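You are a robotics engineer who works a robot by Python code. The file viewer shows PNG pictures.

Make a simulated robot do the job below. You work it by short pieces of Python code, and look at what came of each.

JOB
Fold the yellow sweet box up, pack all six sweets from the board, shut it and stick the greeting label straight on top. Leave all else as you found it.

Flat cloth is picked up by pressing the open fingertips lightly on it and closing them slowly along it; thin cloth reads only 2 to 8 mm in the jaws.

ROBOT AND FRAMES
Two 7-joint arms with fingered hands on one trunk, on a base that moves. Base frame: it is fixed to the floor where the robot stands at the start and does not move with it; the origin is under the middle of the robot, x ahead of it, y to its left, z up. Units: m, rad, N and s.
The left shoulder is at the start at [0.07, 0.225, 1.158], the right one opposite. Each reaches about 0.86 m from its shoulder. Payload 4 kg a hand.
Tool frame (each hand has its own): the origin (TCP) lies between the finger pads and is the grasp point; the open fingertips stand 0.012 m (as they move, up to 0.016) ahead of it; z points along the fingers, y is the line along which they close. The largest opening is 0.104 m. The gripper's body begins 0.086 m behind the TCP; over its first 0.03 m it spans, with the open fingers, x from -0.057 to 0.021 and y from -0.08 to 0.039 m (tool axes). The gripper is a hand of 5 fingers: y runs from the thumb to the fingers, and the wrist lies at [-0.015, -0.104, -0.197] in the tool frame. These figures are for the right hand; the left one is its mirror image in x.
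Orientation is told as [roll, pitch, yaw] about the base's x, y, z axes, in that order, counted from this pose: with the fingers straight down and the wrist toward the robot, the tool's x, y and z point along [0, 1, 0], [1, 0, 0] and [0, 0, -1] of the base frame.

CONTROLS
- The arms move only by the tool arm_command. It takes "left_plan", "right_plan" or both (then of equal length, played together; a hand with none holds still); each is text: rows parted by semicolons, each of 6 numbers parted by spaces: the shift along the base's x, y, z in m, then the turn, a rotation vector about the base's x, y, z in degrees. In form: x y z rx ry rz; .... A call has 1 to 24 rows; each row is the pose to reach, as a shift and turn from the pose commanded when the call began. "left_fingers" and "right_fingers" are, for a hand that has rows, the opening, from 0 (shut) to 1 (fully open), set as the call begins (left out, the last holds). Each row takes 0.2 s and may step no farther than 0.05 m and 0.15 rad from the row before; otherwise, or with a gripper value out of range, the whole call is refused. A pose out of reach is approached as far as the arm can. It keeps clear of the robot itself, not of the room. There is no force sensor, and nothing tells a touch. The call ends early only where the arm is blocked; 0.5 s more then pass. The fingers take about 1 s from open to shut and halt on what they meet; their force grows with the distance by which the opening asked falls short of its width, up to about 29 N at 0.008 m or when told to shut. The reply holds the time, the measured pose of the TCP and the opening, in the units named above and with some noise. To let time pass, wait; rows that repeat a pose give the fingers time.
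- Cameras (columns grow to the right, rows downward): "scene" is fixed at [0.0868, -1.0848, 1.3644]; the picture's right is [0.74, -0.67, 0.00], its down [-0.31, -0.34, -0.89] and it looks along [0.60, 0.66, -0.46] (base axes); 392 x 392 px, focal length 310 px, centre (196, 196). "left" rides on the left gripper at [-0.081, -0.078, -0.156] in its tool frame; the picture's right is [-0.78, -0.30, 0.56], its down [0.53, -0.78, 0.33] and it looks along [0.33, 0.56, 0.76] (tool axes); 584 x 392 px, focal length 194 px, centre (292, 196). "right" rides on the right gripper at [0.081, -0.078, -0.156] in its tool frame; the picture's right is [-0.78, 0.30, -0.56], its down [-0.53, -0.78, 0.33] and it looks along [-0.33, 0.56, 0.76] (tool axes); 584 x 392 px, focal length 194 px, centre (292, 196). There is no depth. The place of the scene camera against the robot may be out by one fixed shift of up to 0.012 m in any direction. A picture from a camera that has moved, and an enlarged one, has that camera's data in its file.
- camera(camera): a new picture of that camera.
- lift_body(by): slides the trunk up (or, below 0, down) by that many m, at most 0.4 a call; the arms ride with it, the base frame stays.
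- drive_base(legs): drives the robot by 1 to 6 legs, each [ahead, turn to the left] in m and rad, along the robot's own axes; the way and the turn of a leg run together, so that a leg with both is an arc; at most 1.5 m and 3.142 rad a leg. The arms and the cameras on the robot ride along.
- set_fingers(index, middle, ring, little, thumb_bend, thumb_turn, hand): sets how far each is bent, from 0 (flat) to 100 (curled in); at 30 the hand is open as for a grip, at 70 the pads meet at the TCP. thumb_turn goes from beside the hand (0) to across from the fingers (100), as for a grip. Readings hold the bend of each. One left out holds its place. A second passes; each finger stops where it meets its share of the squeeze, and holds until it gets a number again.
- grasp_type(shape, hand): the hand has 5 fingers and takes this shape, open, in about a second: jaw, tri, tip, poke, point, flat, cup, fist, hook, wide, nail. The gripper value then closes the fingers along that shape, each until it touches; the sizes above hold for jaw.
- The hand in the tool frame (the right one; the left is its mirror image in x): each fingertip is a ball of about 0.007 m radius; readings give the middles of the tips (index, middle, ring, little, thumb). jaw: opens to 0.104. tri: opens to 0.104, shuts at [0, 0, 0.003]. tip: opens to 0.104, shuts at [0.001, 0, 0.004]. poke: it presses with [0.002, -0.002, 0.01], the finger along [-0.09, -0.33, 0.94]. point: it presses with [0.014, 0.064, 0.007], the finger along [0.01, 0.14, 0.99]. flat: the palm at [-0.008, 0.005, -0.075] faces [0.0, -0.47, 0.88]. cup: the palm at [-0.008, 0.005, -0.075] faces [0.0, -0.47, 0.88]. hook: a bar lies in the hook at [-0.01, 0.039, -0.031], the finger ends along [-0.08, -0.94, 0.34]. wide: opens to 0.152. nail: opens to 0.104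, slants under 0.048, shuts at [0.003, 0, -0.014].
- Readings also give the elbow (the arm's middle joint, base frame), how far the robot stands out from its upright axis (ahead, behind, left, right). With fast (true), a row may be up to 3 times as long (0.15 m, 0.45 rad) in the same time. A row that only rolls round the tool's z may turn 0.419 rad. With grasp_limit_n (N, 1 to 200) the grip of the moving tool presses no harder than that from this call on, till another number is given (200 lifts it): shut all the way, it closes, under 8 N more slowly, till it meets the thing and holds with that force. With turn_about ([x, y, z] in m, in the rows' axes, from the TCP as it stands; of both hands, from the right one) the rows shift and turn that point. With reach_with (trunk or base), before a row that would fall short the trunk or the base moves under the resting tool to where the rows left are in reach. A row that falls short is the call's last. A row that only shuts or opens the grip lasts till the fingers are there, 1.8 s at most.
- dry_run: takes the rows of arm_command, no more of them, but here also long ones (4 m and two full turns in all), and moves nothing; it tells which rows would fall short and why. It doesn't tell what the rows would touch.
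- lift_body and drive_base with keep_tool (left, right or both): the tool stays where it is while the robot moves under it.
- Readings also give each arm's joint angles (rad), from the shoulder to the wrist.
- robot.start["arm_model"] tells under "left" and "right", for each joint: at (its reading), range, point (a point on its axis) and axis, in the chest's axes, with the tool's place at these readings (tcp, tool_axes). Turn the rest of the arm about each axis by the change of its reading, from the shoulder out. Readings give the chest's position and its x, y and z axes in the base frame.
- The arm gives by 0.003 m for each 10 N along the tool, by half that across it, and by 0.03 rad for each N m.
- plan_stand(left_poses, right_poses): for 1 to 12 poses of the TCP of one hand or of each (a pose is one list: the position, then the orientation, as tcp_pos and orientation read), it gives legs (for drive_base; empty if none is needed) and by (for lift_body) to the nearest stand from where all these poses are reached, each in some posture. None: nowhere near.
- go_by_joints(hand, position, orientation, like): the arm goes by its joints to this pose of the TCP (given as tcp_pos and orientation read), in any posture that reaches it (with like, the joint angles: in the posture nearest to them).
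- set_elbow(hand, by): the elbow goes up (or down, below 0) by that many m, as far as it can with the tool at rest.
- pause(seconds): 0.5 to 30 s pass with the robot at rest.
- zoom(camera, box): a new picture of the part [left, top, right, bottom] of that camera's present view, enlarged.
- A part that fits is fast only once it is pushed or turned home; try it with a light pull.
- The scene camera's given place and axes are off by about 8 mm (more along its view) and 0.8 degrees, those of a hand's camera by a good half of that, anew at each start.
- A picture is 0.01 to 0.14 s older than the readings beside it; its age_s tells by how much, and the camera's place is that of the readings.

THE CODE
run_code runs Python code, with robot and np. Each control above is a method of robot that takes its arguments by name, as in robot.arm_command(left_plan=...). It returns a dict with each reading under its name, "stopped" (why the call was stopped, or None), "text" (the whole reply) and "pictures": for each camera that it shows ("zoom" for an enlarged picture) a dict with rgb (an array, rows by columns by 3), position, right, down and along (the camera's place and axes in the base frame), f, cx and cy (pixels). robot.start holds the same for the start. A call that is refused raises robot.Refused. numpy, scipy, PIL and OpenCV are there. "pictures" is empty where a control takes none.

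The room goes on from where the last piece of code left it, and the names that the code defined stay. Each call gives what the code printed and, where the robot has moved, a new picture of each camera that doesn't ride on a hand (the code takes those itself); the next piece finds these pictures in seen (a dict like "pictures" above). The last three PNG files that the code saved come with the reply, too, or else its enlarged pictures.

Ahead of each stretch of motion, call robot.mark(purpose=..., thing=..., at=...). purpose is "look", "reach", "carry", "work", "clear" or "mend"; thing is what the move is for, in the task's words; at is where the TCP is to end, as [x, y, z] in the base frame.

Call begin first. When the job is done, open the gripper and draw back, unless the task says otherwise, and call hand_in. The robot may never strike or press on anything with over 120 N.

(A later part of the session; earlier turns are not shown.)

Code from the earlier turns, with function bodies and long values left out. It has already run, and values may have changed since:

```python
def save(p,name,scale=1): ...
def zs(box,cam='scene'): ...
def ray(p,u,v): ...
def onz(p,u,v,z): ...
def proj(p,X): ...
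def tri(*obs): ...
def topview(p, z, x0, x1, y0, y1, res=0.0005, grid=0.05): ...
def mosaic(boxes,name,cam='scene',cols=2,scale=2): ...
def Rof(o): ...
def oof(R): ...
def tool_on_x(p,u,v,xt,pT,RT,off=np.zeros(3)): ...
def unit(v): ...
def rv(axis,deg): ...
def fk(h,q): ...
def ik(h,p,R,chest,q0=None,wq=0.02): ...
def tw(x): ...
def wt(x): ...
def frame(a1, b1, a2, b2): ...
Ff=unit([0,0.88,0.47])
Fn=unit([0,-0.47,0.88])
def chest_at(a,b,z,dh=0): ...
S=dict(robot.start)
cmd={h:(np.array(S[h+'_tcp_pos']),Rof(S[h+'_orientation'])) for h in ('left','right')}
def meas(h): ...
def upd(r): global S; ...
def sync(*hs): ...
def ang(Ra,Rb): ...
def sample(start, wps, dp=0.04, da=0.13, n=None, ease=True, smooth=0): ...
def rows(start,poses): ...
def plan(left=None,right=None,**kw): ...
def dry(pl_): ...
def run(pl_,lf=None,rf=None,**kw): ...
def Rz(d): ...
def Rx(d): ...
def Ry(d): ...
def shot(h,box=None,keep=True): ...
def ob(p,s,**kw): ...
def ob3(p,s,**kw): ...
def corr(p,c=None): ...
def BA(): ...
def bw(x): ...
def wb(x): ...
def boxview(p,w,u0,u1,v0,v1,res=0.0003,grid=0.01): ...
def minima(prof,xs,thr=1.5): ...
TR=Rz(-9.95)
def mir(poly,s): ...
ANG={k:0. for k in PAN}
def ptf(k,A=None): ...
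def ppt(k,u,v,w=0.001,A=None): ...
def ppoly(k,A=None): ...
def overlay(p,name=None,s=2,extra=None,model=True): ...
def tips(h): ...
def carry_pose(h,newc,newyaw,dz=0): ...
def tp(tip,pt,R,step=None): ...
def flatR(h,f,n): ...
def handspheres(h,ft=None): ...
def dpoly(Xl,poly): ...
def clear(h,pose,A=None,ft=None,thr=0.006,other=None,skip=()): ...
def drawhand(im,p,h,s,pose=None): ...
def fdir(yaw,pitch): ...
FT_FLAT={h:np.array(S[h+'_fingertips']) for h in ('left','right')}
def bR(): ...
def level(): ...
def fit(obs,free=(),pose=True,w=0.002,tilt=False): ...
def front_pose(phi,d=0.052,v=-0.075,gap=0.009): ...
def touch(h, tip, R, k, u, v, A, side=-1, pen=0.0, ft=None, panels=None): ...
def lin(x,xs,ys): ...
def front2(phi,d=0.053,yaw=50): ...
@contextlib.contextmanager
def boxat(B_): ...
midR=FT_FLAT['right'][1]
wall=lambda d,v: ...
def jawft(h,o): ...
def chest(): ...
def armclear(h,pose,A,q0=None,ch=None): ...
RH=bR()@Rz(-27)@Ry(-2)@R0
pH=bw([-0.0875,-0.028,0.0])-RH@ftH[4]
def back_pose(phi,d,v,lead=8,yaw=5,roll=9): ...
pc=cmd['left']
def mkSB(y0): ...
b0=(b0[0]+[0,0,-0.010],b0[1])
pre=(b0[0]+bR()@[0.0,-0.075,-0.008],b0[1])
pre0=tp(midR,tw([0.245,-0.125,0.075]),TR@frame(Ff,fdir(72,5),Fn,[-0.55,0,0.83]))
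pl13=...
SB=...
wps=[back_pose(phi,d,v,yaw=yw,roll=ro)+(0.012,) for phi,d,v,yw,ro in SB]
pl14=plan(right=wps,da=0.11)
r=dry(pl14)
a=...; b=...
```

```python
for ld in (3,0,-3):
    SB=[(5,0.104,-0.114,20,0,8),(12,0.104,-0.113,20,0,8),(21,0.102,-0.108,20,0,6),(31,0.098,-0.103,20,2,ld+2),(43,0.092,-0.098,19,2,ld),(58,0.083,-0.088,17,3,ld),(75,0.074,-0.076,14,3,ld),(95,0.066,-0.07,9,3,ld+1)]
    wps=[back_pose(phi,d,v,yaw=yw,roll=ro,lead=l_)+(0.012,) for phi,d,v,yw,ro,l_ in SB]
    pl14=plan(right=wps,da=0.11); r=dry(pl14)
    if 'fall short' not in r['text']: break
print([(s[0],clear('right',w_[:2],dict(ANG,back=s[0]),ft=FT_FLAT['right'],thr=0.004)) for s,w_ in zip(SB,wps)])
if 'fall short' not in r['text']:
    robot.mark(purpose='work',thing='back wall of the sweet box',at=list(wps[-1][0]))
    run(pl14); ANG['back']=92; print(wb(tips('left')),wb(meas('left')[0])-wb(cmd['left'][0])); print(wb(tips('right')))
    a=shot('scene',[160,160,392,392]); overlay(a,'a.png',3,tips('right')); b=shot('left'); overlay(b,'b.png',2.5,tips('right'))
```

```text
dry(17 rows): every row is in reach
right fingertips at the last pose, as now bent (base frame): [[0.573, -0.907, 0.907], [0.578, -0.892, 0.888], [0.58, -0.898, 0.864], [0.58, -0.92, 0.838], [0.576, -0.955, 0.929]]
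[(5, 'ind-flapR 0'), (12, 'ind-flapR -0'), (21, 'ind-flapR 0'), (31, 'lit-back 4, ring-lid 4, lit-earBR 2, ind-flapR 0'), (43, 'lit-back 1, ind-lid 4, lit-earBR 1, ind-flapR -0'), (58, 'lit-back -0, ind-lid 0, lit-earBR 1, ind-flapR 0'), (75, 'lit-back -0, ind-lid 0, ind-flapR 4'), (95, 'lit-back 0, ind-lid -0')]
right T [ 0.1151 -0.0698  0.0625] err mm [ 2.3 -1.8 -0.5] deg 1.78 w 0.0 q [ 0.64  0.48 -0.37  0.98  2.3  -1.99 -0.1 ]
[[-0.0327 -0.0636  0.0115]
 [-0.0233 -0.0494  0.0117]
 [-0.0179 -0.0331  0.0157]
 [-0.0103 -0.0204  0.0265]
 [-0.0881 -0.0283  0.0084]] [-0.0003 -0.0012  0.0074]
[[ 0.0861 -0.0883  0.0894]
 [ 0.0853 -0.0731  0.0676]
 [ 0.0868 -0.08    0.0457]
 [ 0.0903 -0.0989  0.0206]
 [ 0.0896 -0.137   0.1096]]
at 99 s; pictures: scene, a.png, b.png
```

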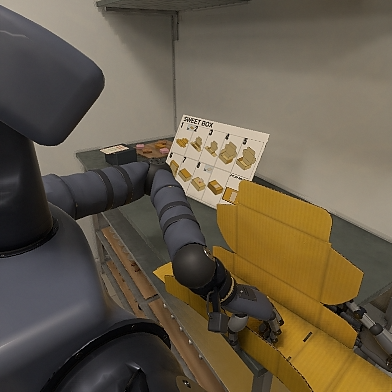

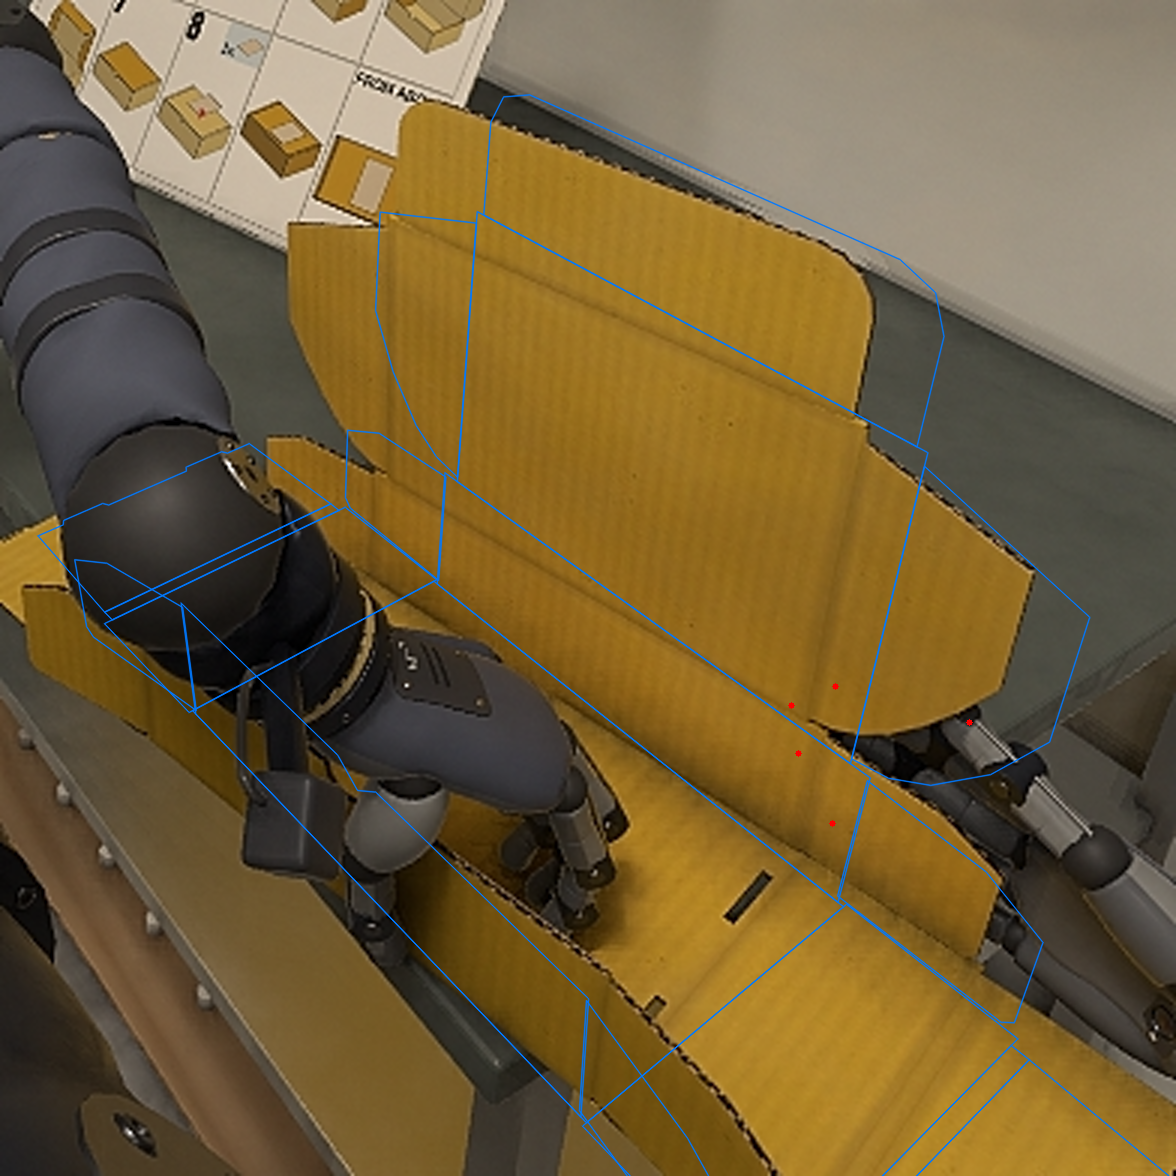

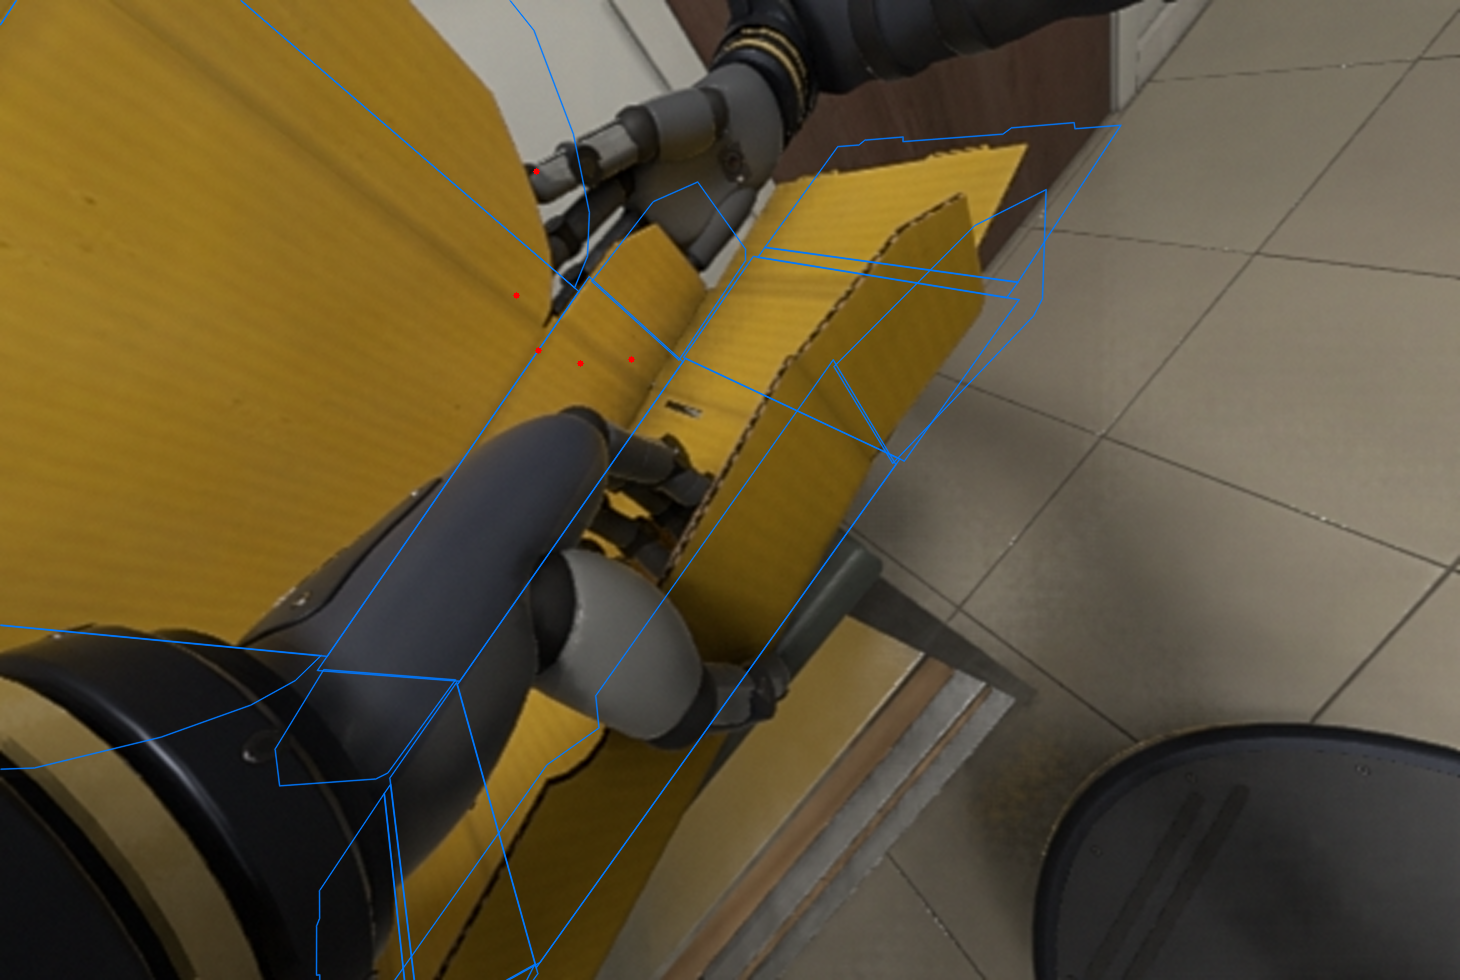

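```python
fit([(a,3,dict(slotRb=(748,896),cutLidR=(807,720),cutLidL=(386,473),flapL=(289,224),flapR=(1034,572),flapR2=(1000,688),lidRf=(867,425),earBR=(1002,878),earBL=(268,438),earFL=(24,586),frontR=(607,968))),
 (b,2.5,dict(inRb=(776,183),inRf=(1027,144),earBR=(656,225),slotRb=(684,409),frontR=(790,358),earFR=(961,195),cutFR=(872,457)))],free=['front','earFR','back','outR','lid','earBR','earBL','earFL'],tilt=True)
overlay(a,'a.png',3); overlay(b,'b.png',2.5); print(wb(tips('left')),wb(tips('right')))
```

```text
box in table [ 0.0739  0.1022 -0.0015] yaw rel 11.75 tilt [-0.1  0.2  0. ] {'front': 84.8, 'earFR': -9.5, 'back': 92.9, 'outR': 0.5, 'lid': 2.3, 'earBR': 1.5, 'earBL': 1.7, 'earFL': -10.7} res mm [('slotRb', 0.5), ('cutLidR', 1.4), ('cutLidL', 1.0), ('flapL', 1.2), ('flapR', 0.8), ('flapR2', 0.5), ('lidRf', 0.6), ('earBR', 1.5), ('earBL', 0.2), ('earFL', 0.0), ('frontR', 1.6), ('inRb', 0.9), ('inRf', 1.0), ('earBR', 0.7), ('slotRb', 0.3), ('frontR', 0.5), ('earFR', 0.0), ('cutFR', 1.4)]
[[-0.0371 -0.072   0.0128]
 [-0.0258 -0.0593  0.013 ]
 [-0.0181 -0.0439  0.0171]
 [-0.0088 -0.0324  0.028 ]
 [-0.087  -0.0294  0.0096]] [[ 0.0769 -0.1131  0.0912]
 [ 0.0783 -0.098   0.0693]
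 [ 0.0789 -0.105   0.0474]
 [ 0.0798 -0.1241  0.0223]
 [ 0.0734 -0.1618  0.1112]]
at 99 s; pictures: a.png, b.png
```

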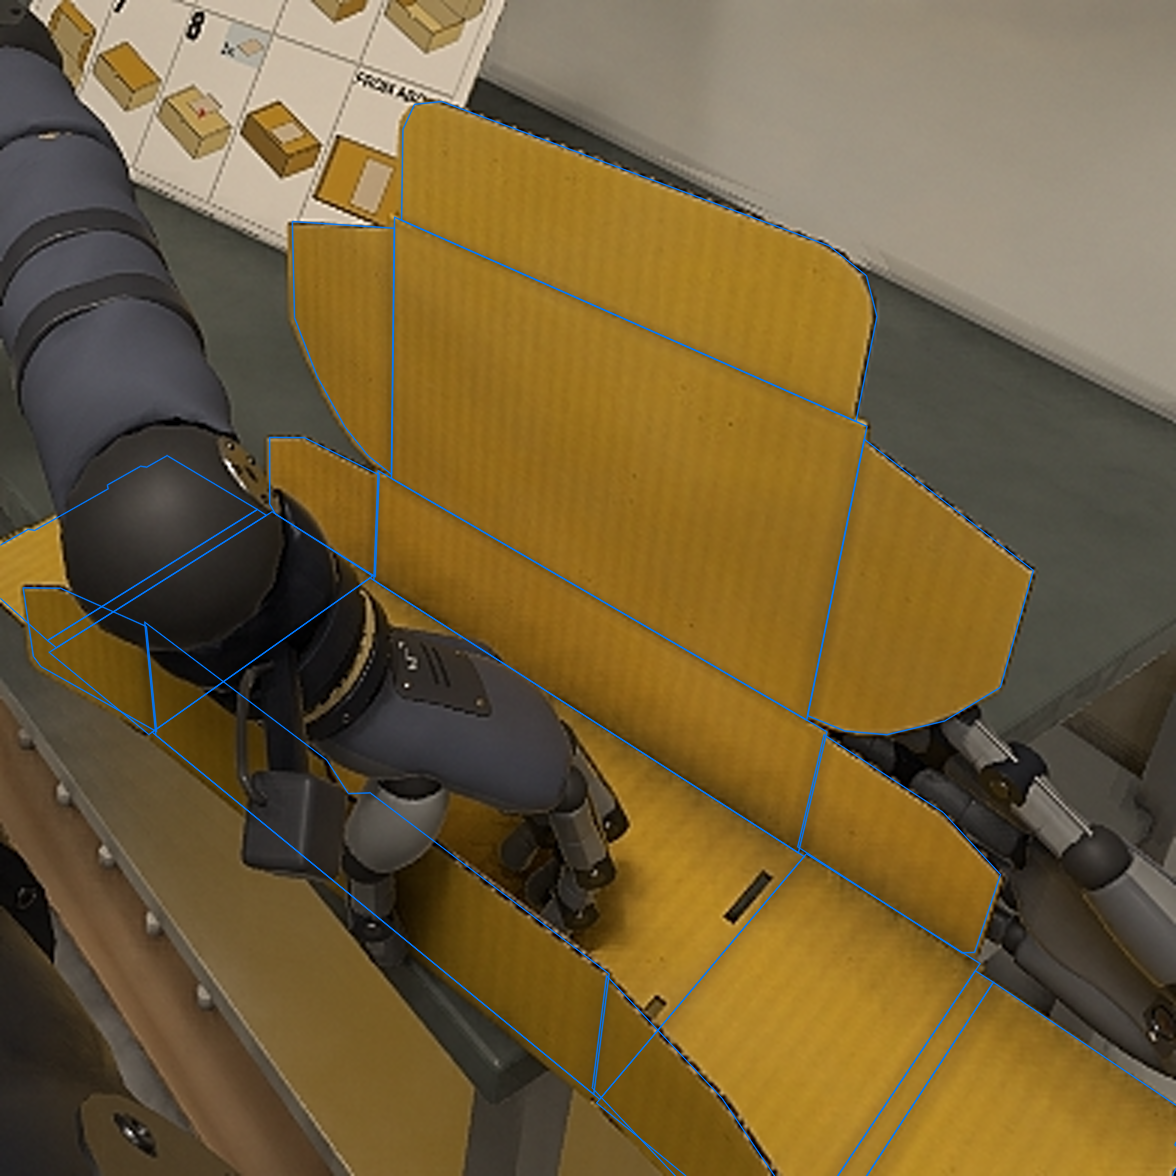

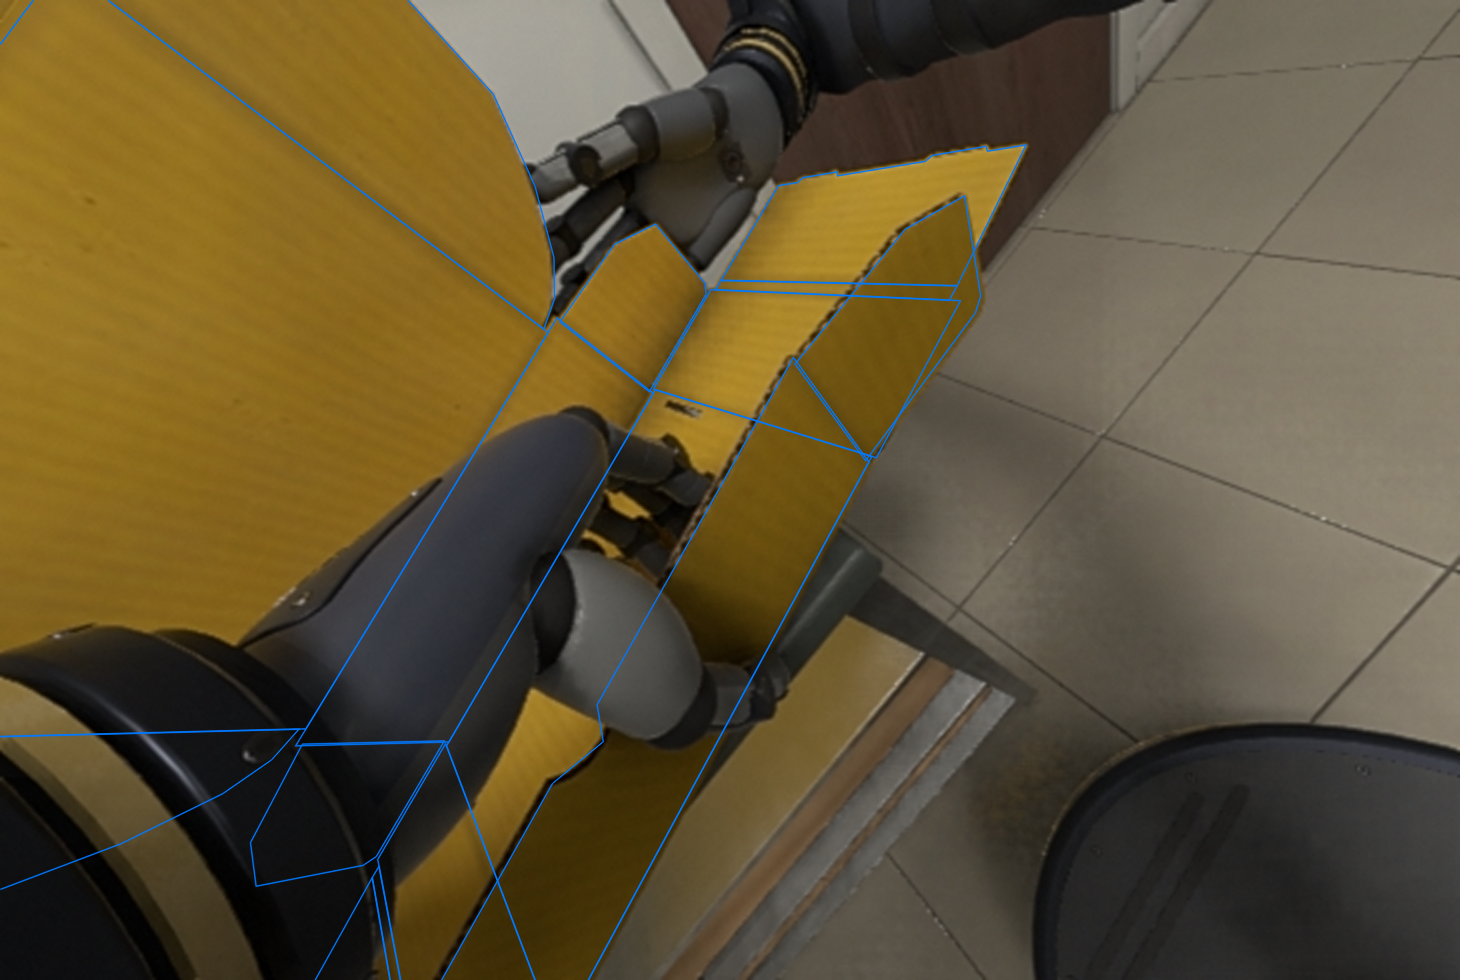

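```python
level(); ANG.update(lid=0,earBR=0,earBL=0,outR=0)
SB=[(103,0.065,-0.088,7,3,0),(115,0.064,-0.076,6,4,2),(128,0.063,-0.07,5,4,5),(140,0.062,-0.07,5,4,8)]
wps=[back_pose(phi,d,v,yaw=yw,roll=ro,lead=l_)+(0.009,) for phi,d,v,yw,ro,l_ in SB]
for s,w_ in zip(SB,wps):
    A_=dict(ANG,back=s[0]); print(s[0],clear('right',w_[:2],A_,ft=FT_FLAT['right'],thr=0.006),'|',clear('left',meas('left'),A_,skip=('base','front'),thr=0.01),armclear('left',meas('left'),A_)[3])
pl15=plan(right=wps,da=0.1); r=dry(pl15)
if 'fall short' not in r['text']:
    robot.mark(purpose='work',thing='back wall of the sweet box',at=list(wps[-1][0]))
    run(pl15); ANG['back']=132; print(wb(tips('left')),wb(meas('left')[0])-wb(cmd['left'][0])); print(wb(tips('right')))
    a=shot('scene',[160,160,392,392]); overlay(a,'a.png',3,tips('right')); b=shot('left'); overlay(b,'b.png',2.5,tips('right'))
```

```text
103 lit-back 0, ind-lid 2, lit-earBR -0, ind-flapR 3 | thumb-TABLE 2 (np.float64(0.064), 'flapL')
115 lit-back 0, ind-lid 2, lit-earBR 3, ind-flapR 5 | thumb-TABLE 2 (np.float64(0.031), 'tuck')
128 lit-back 0, ind-lid 1, lit-earBR 6 | palm-lid 10, cuff-tuck 10, thumb-TABLE 2 (np.float64(-0.019), 'tuck')
140 lit-back 1, ind-lid 0 | cuff-lid -25, cuff-tuck -38, thumb-TABLE 2 (np.float64(-0.019), 'tuck')
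dry(10 rows): every row is in reach
right fingertips at the last pose, as now bent (base frame): [[0.523, -0.883, 0.885], [0.537, -0.87, 0.867], [0.555, -0.877, 0.853], [0.576, -0.899, 0.84], [0.516, -0.928, 0.905]]
right T [ 0.1059 -0.0588  0.0149] err mm [3.9 0.  2.4] deg 1.91 w 0.0 q [ 0.76  0.64 -0.67  1.23  2.12 -1.82 -0.76]
[[-0.0427 -0.0664  0.0107]
 [-0.0306 -0.0567  0.0108]
 [-0.0233 -0.0401  0.0141]
 [-0.0135 -0.0286  0.0251]
 [-0.0913 -0.0288  0.0078]] [-0.0018 -0.0003  0.0067]
[[ 0.0295 -0.0833  0.0702]
 [ 0.0421 -0.0727  0.0516]
 [ 0.0579 -0.0797  0.0374]
 [ 0.0779 -0.104   0.0227]
 [ 0.0139 -0.1315  0.0939]]
at 102 s; pictures: scene, a.png, b.png
```

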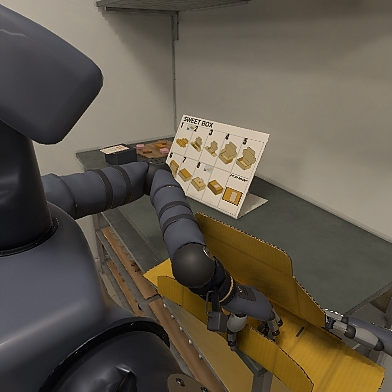

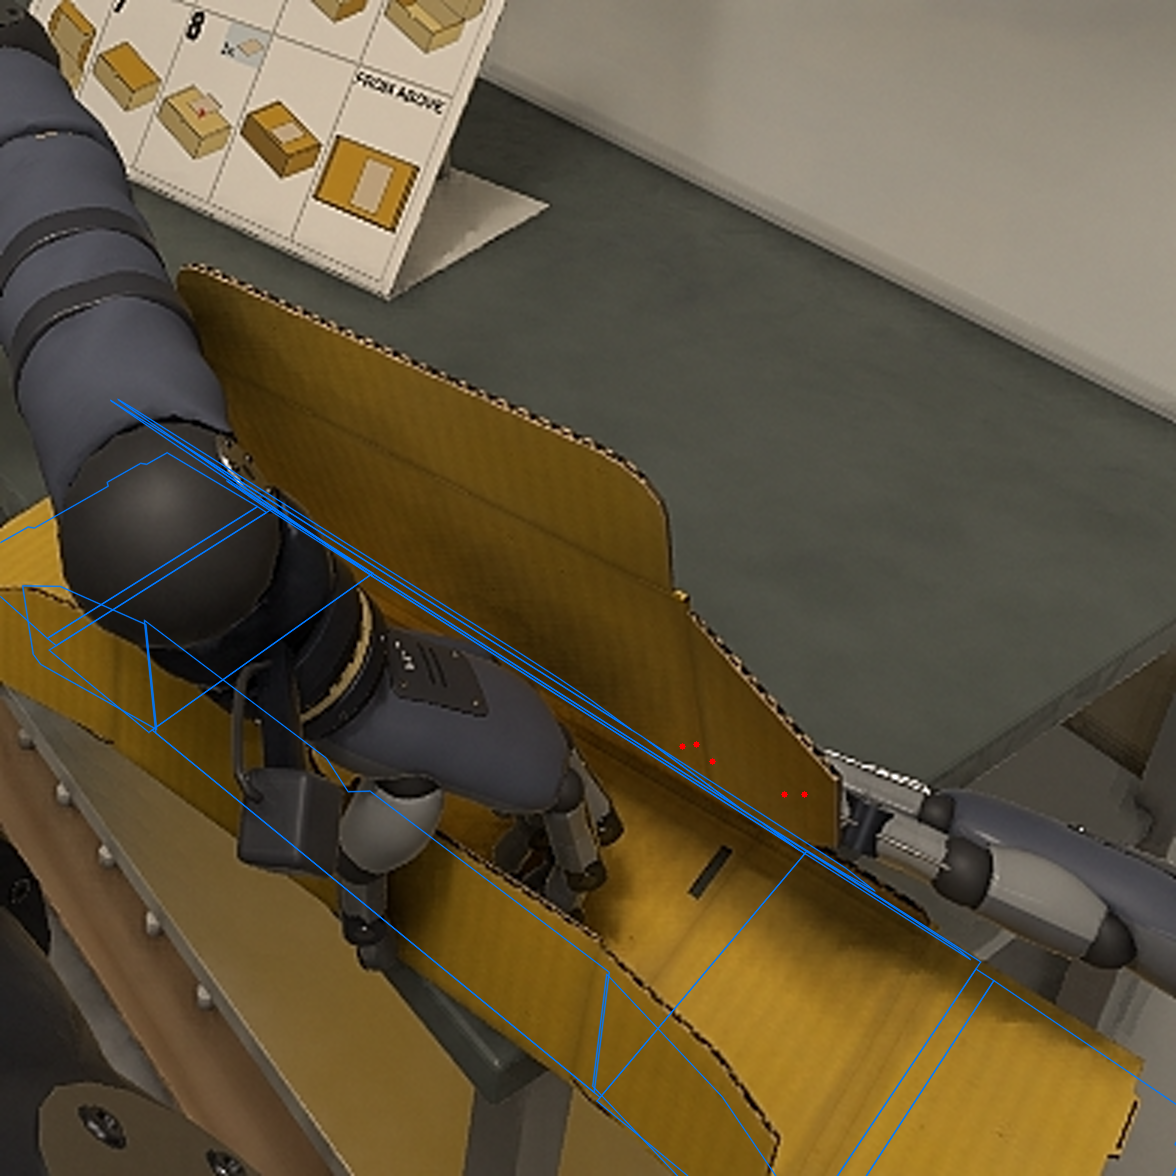

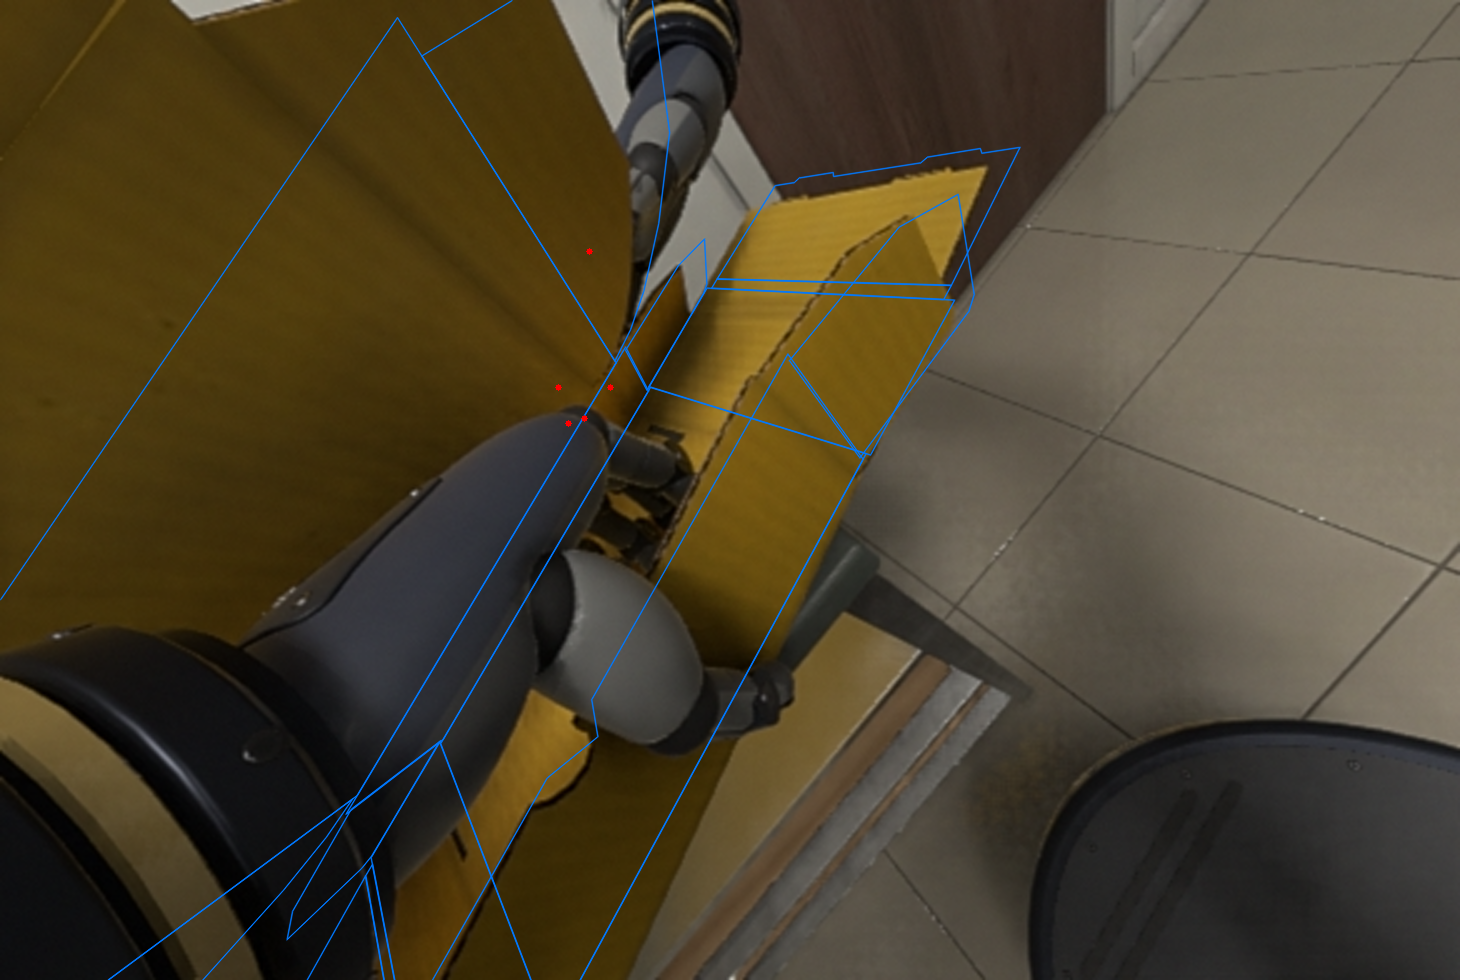

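```python
ANG['back']=118
fit([(a,3,dict(slotRb=(710,871),flapR=(838,778),flapR2=(836,848),lidRf=(685,597),frontR=(601,937),earFRc=(715,1060),earFR=(779,1140),inRb=(1143,1061),cutFL=(112,742),tuckL=(187,267))),
 (b,2.5,dict(inRb=(749,207),inRf=(987,166),earBR=(683,263),frontR=(751,378),earFR=(910,215),lidRf=(192,22),notchL=(535,806)))],free=['front','earFR','back','outR','lid','earBR','flapR','tuck'],tilt=True)
overlay(a,'a.png',3); overlay(b,'b.png',2.5); print(wb(tips('left')),wb(tips('right')))
```

```text
box in table [ 0.0634  0.1133 -0.0016] yaw rel 15.39 tilt [-0.3 -0.1  0. ] {'front': 91.5, 'earFR': -9.8, 'back': 140.3, 'outR': 0.2, 'lid': -30.8, 'earBR': -7.7, 'flapR': 13.4, 'tuck': 0.2} res mm [('slotRb', 0.5), ('flapR', 1.5), ('flapR2', 3.0), ('lidRf', 1.7), ('frontR', 1.2), ('earFRc', 1.7), ('earFR', 1.8), ('inRb', 0.6), ('cutFL', 1.7), ('tuckL', 1.6), ('inRb', 0.9), ('inRf', 0.4), ('earBR', 1.3), ('frontR', 0.1), ('earFR', 0.5), ('lidRf', 3.6), ('notchL', 0.6)]
[[-0.0397 -0.0771  0.0119]
 [-0.027  -0.0683  0.0121]
 [-0.0187 -0.0522  0.0154]
 [-0.0081 -0.0414  0.0265]
 [-0.0857 -0.0365  0.0092]] [[ 0.0314 -0.0989  0.0712]
 [ 0.0446 -0.089   0.0526]
 [ 0.0599 -0.0969  0.0383]
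 [ 0.0783 -0.1224  0.0235]
 [ 0.0128 -0.1462  0.0946]]
at 102 s; pictures: a.png, b.png
```

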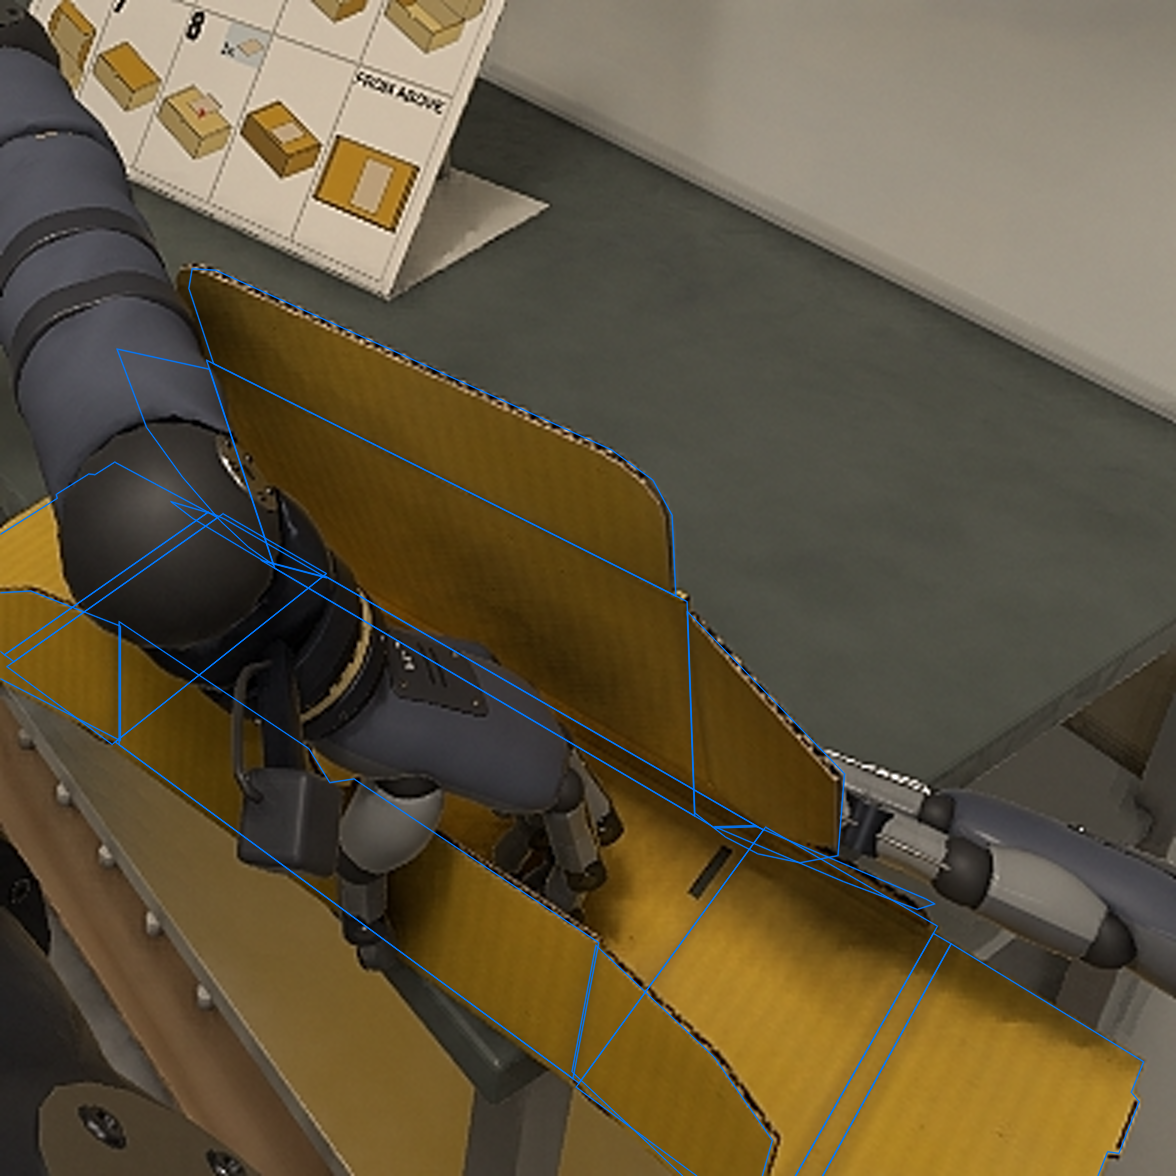

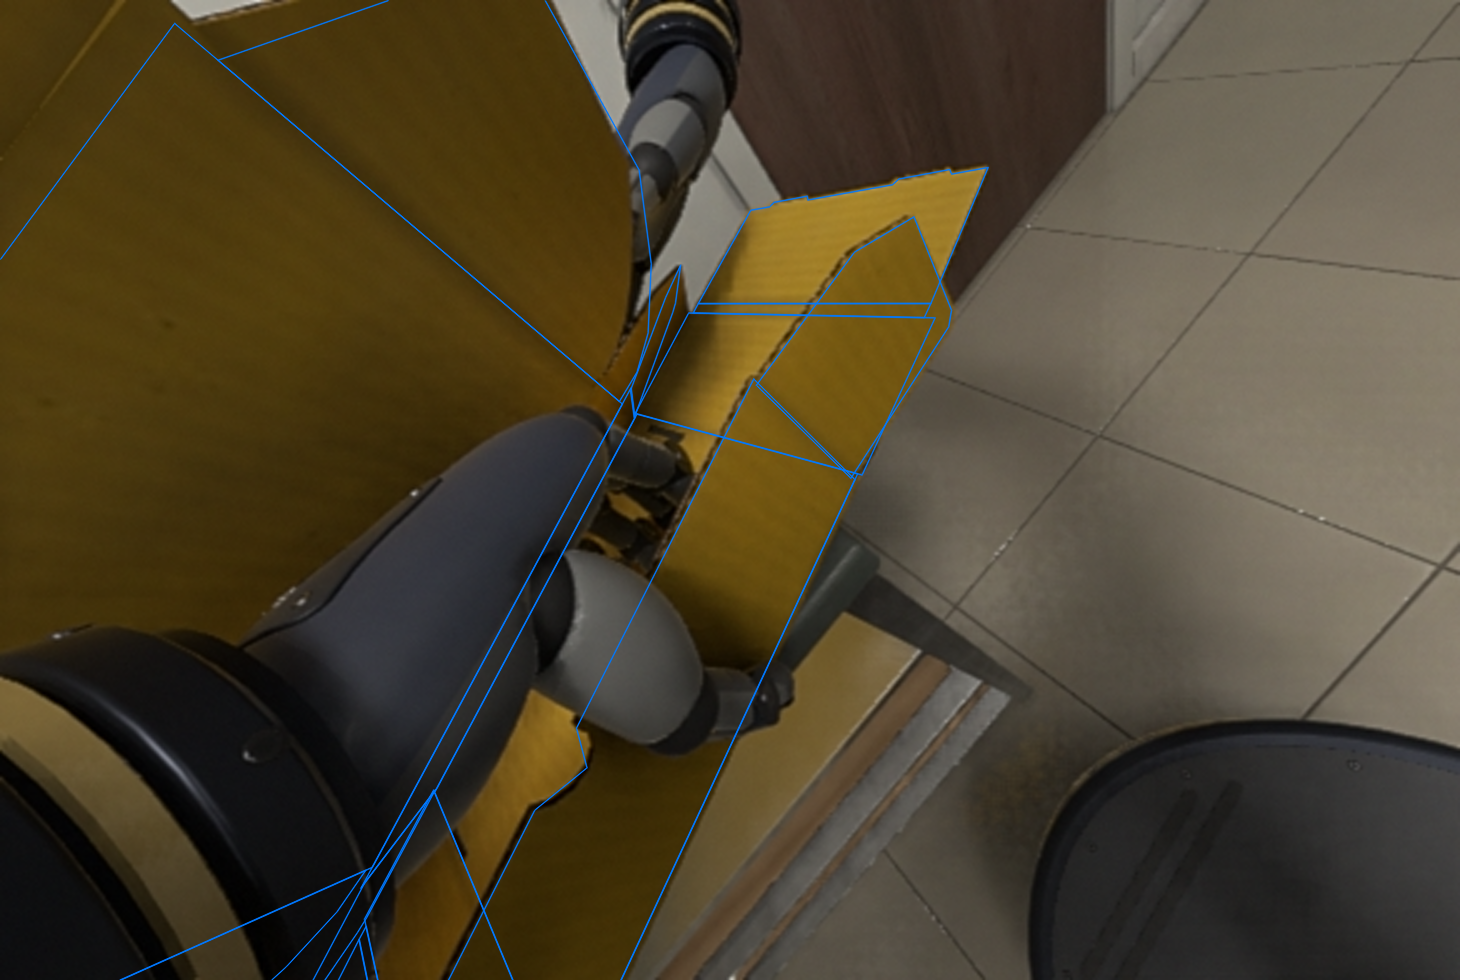

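```python
level(); ANG.update(lid=0,earBR=0,flapR=0,tuck=0,outR=0,back=130)
SB=[(118,0.064,-0.092,6,4,0),(100,0.068,-0.098,8,3,-3),(82,0.075,-0.105,14,3,-6),(66,0.08,-0.125,18,3,-8)]
wps=[back_pose(phi,d,v,yaw=yw,roll=ro,lead=l_)+(0.014,) for phi,d,v,yw,ro,l_ in SB]
wl=wps[-1]; out=(wl[0]+bR()@[0.0,-0.085,0.04],wl[1])
pl16=plan(right=wps+[out],da=0.12); r=dry(pl16)
print([(s[0],armclear('right',w_[:2],dict(ANG,back=s[0]))[3]) for s,w_ in zip(SB,wps)])
if 'fall short' not in r['text']:
    robot.mark(purpose='clear',thing='back wall of the sweet box',at=list(out[0]))
    run(pl16); ANG['back']=75
    a=shot('scene',[160,160,392,392]); overlay(a,'a.png',3); b=shot('left'); overlay(b,'b.png',2.5)
```

```text
dry(15 rows): right hand would fall short: row 14, 15 (row 14: joint 5, 6 at its end (1 is at the shoulder); short by 0.012 m and 0.0 rad; the last pose is in reach with the trunk moved by -0.1 m; with reach_with the robot looks for a place from which the rows are in reach)
right fingertips at the last pose, as now bent (base frame): [[0.646, -1.001, 0.941], [0.635, -0.984, 0.926], [0.625, -0.988, 0.905], [0.612, -1.005, 0.881], [0.654, -1.053, 0.956]]
[(118, (np.float64(0.07), 'inR')), (100, (np.float64(0.062), 'inR')), (82, (np.float64(0.044), 'inR')), (66, (np.float64(0.047), 'inR'))]
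at 102 s; pictures: scene
```

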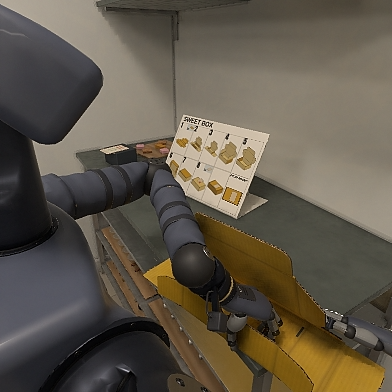

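```python
Rex=bR()@frame(Ff,fdir(68,-14),Fn,[-0.9,0,-0.3])
out=tp(midR,bw([0.112,-0.20,0.085]),Rex)
pl16=plan(right=wps+[out],da=0.12); r=dry(pl16)
print([clear('right',x,dict(ANG,back=75),ft=FT_FLAT['right'],thr=0.004) for x in pl16['right'][-7:]])
if 'fall short' not in r['text']:
    robot.mark(purpose='clear',thing='back wall of the sweet box',at=list(out[0]))
    run(pl16); ANG['back']=75
    a=shot('scene',[160,160,392,392]); overlay(a,'a.png',3); b=shot('left'); overlay(b,'b.png',2.5)
```

```text
dry(22 rows): every row is in reach
right fingertips at the last pose, as now bent (base frame): [[0.613, -0.979, 0.926], [0.62, -0.976, 0.902], [0.626, -0.992, 0.887], [0.627, -1.022, 0.873], [0.591, -1.012, 0.964]]
['', '', '', '', '', '', '']
right T [ 0.1483 -0.1268  0.0891] err mm [-0.2  0.4  0.9] deg 0.23 w 0.096 q [ 0.8   0.88 -0.62  1.27  2.23 -1.67 -0.19]
at 107 s; pictures: scene, a.png, b.png
```

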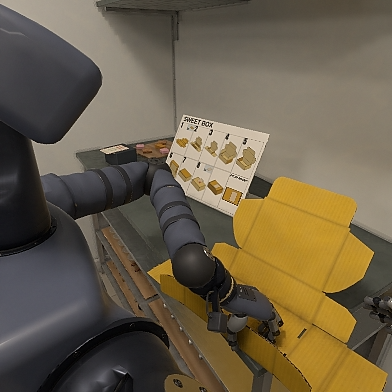

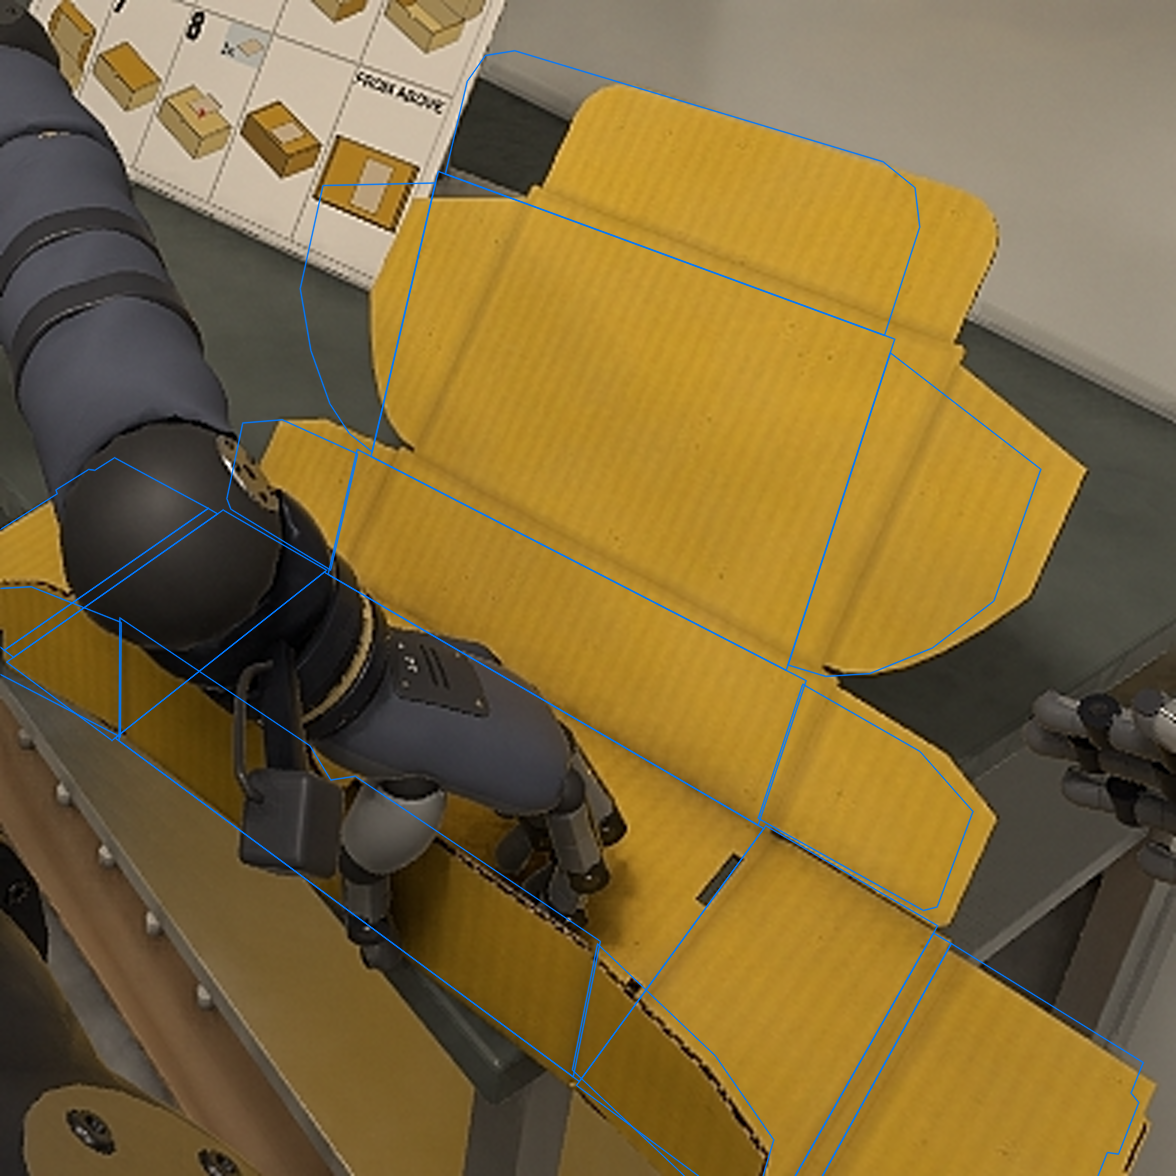

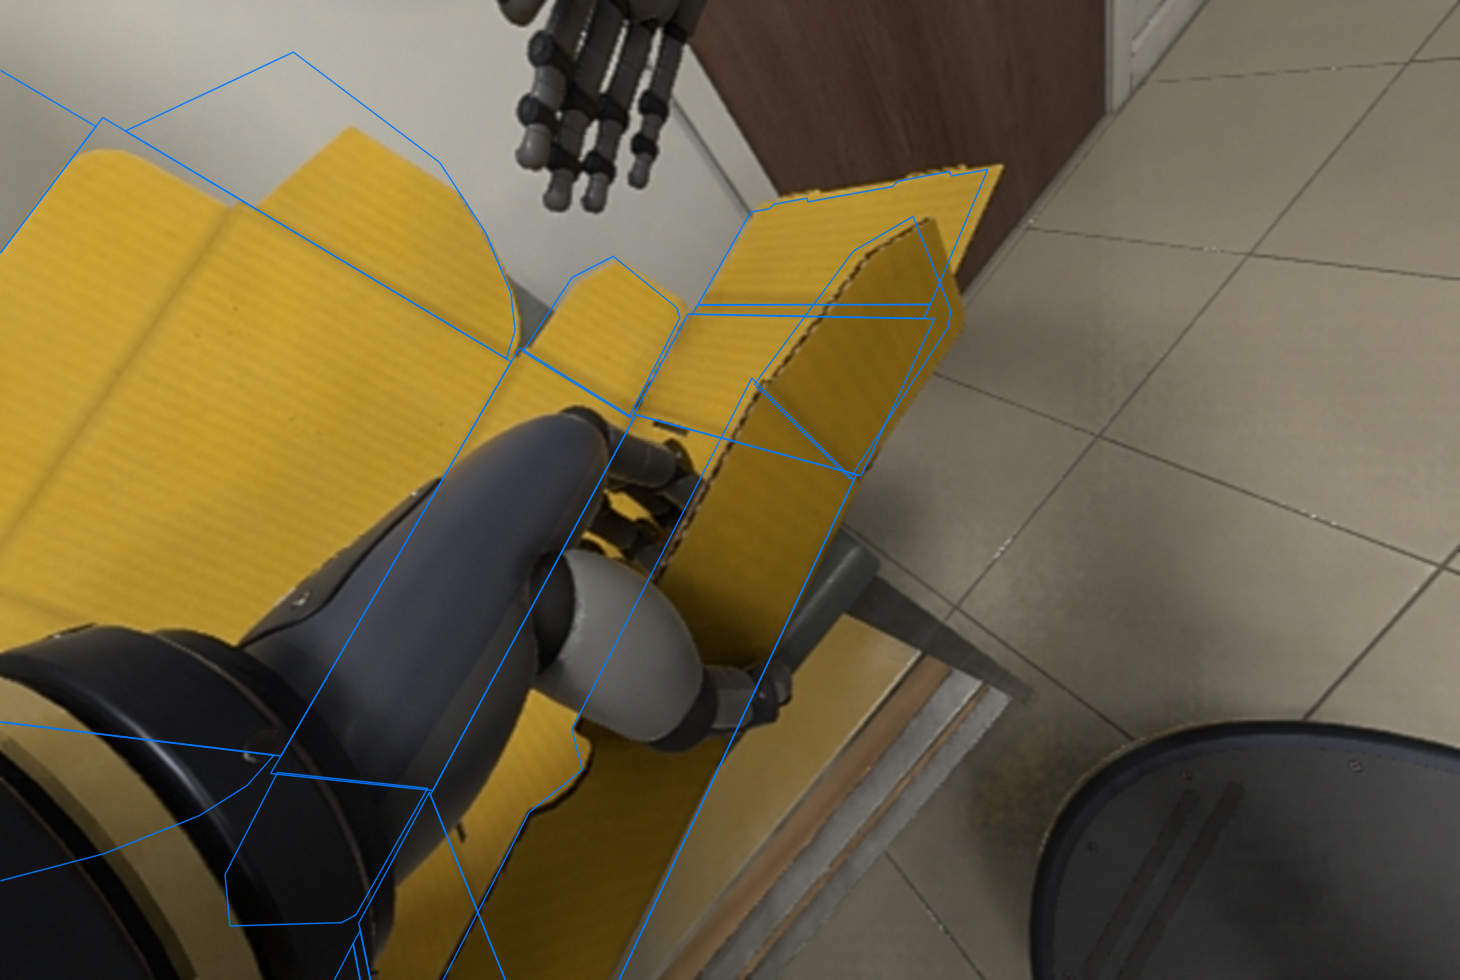

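```python
ANG['back']=65
fit([(a,3,dict(slotRb=(720,879),flapR=(1087,470),flapR2=(1031,596),flapL=(419,198),lidRf=(963,347),lidLf=(533,187),cutLidR=(823,667),cutLidL=(413,449),earBR=(997,819),earBL=(281,422),inRb=(1155,1083),cutBR=(771,830))),
 (b,2.5,dict(inRb=(759,205),inRf=(1003,164),earBR=(612,256),frontR=(765,382),earFR=(931,218),flapR=(351,126),slotRb=(670,428)))],free=['front','earFR','back','outR','lid','earBR','earBL','flapR','flapL'],tilt=True)
overlay(a,'a.png',3); print(S['right_fingertips'],S['right_bend'])
```

```text
box in table [ 0.0671  0.1114 -0.0009] yaw rel 13.46 tilt [-0.2 -0.   0. ] {'front': 87.4, 'earFR': -9.4, 'back': 53.8, 'outR': -0.2, 'lid': 1.2, 'earBR': 2.9, 'earBL': 1.0, 'flapR': 7.4, 'flapL': -4.7} res mm [('slotRb', 0.6), ('flapR', 0.8), ('flapR2', 0.2), ('flapL', 0.8), ('lidRf', 0.3), ('lidLf', 0.7), ('cutLidR', 1.1), ('cutLidL', 1.0), ('earBR', 2.2), ('earBL', 1.0), ('inRb', 0.5), ('cutBR', 0.7), ('inRb', 1.3), ('inRf', 0.7), ('earBR', 2.1), ('frontR', 0.3), ('earFR', 0.2), ('flapR', 0.2), ('slotRb', 0.4)]
[[0.0106, 0.0956, -0.0251], [-0.0094, 0.106, -0.0194], [-0.033, 0.0974, -0.0236], [-0.0558, 0.0746, -0.0359], [0.0413, 0.0566, -0.0473]] [0.0, 0.0, 0.0, 0.0, 70.0, 0.0]
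at 107 s; pictures: a.png
```

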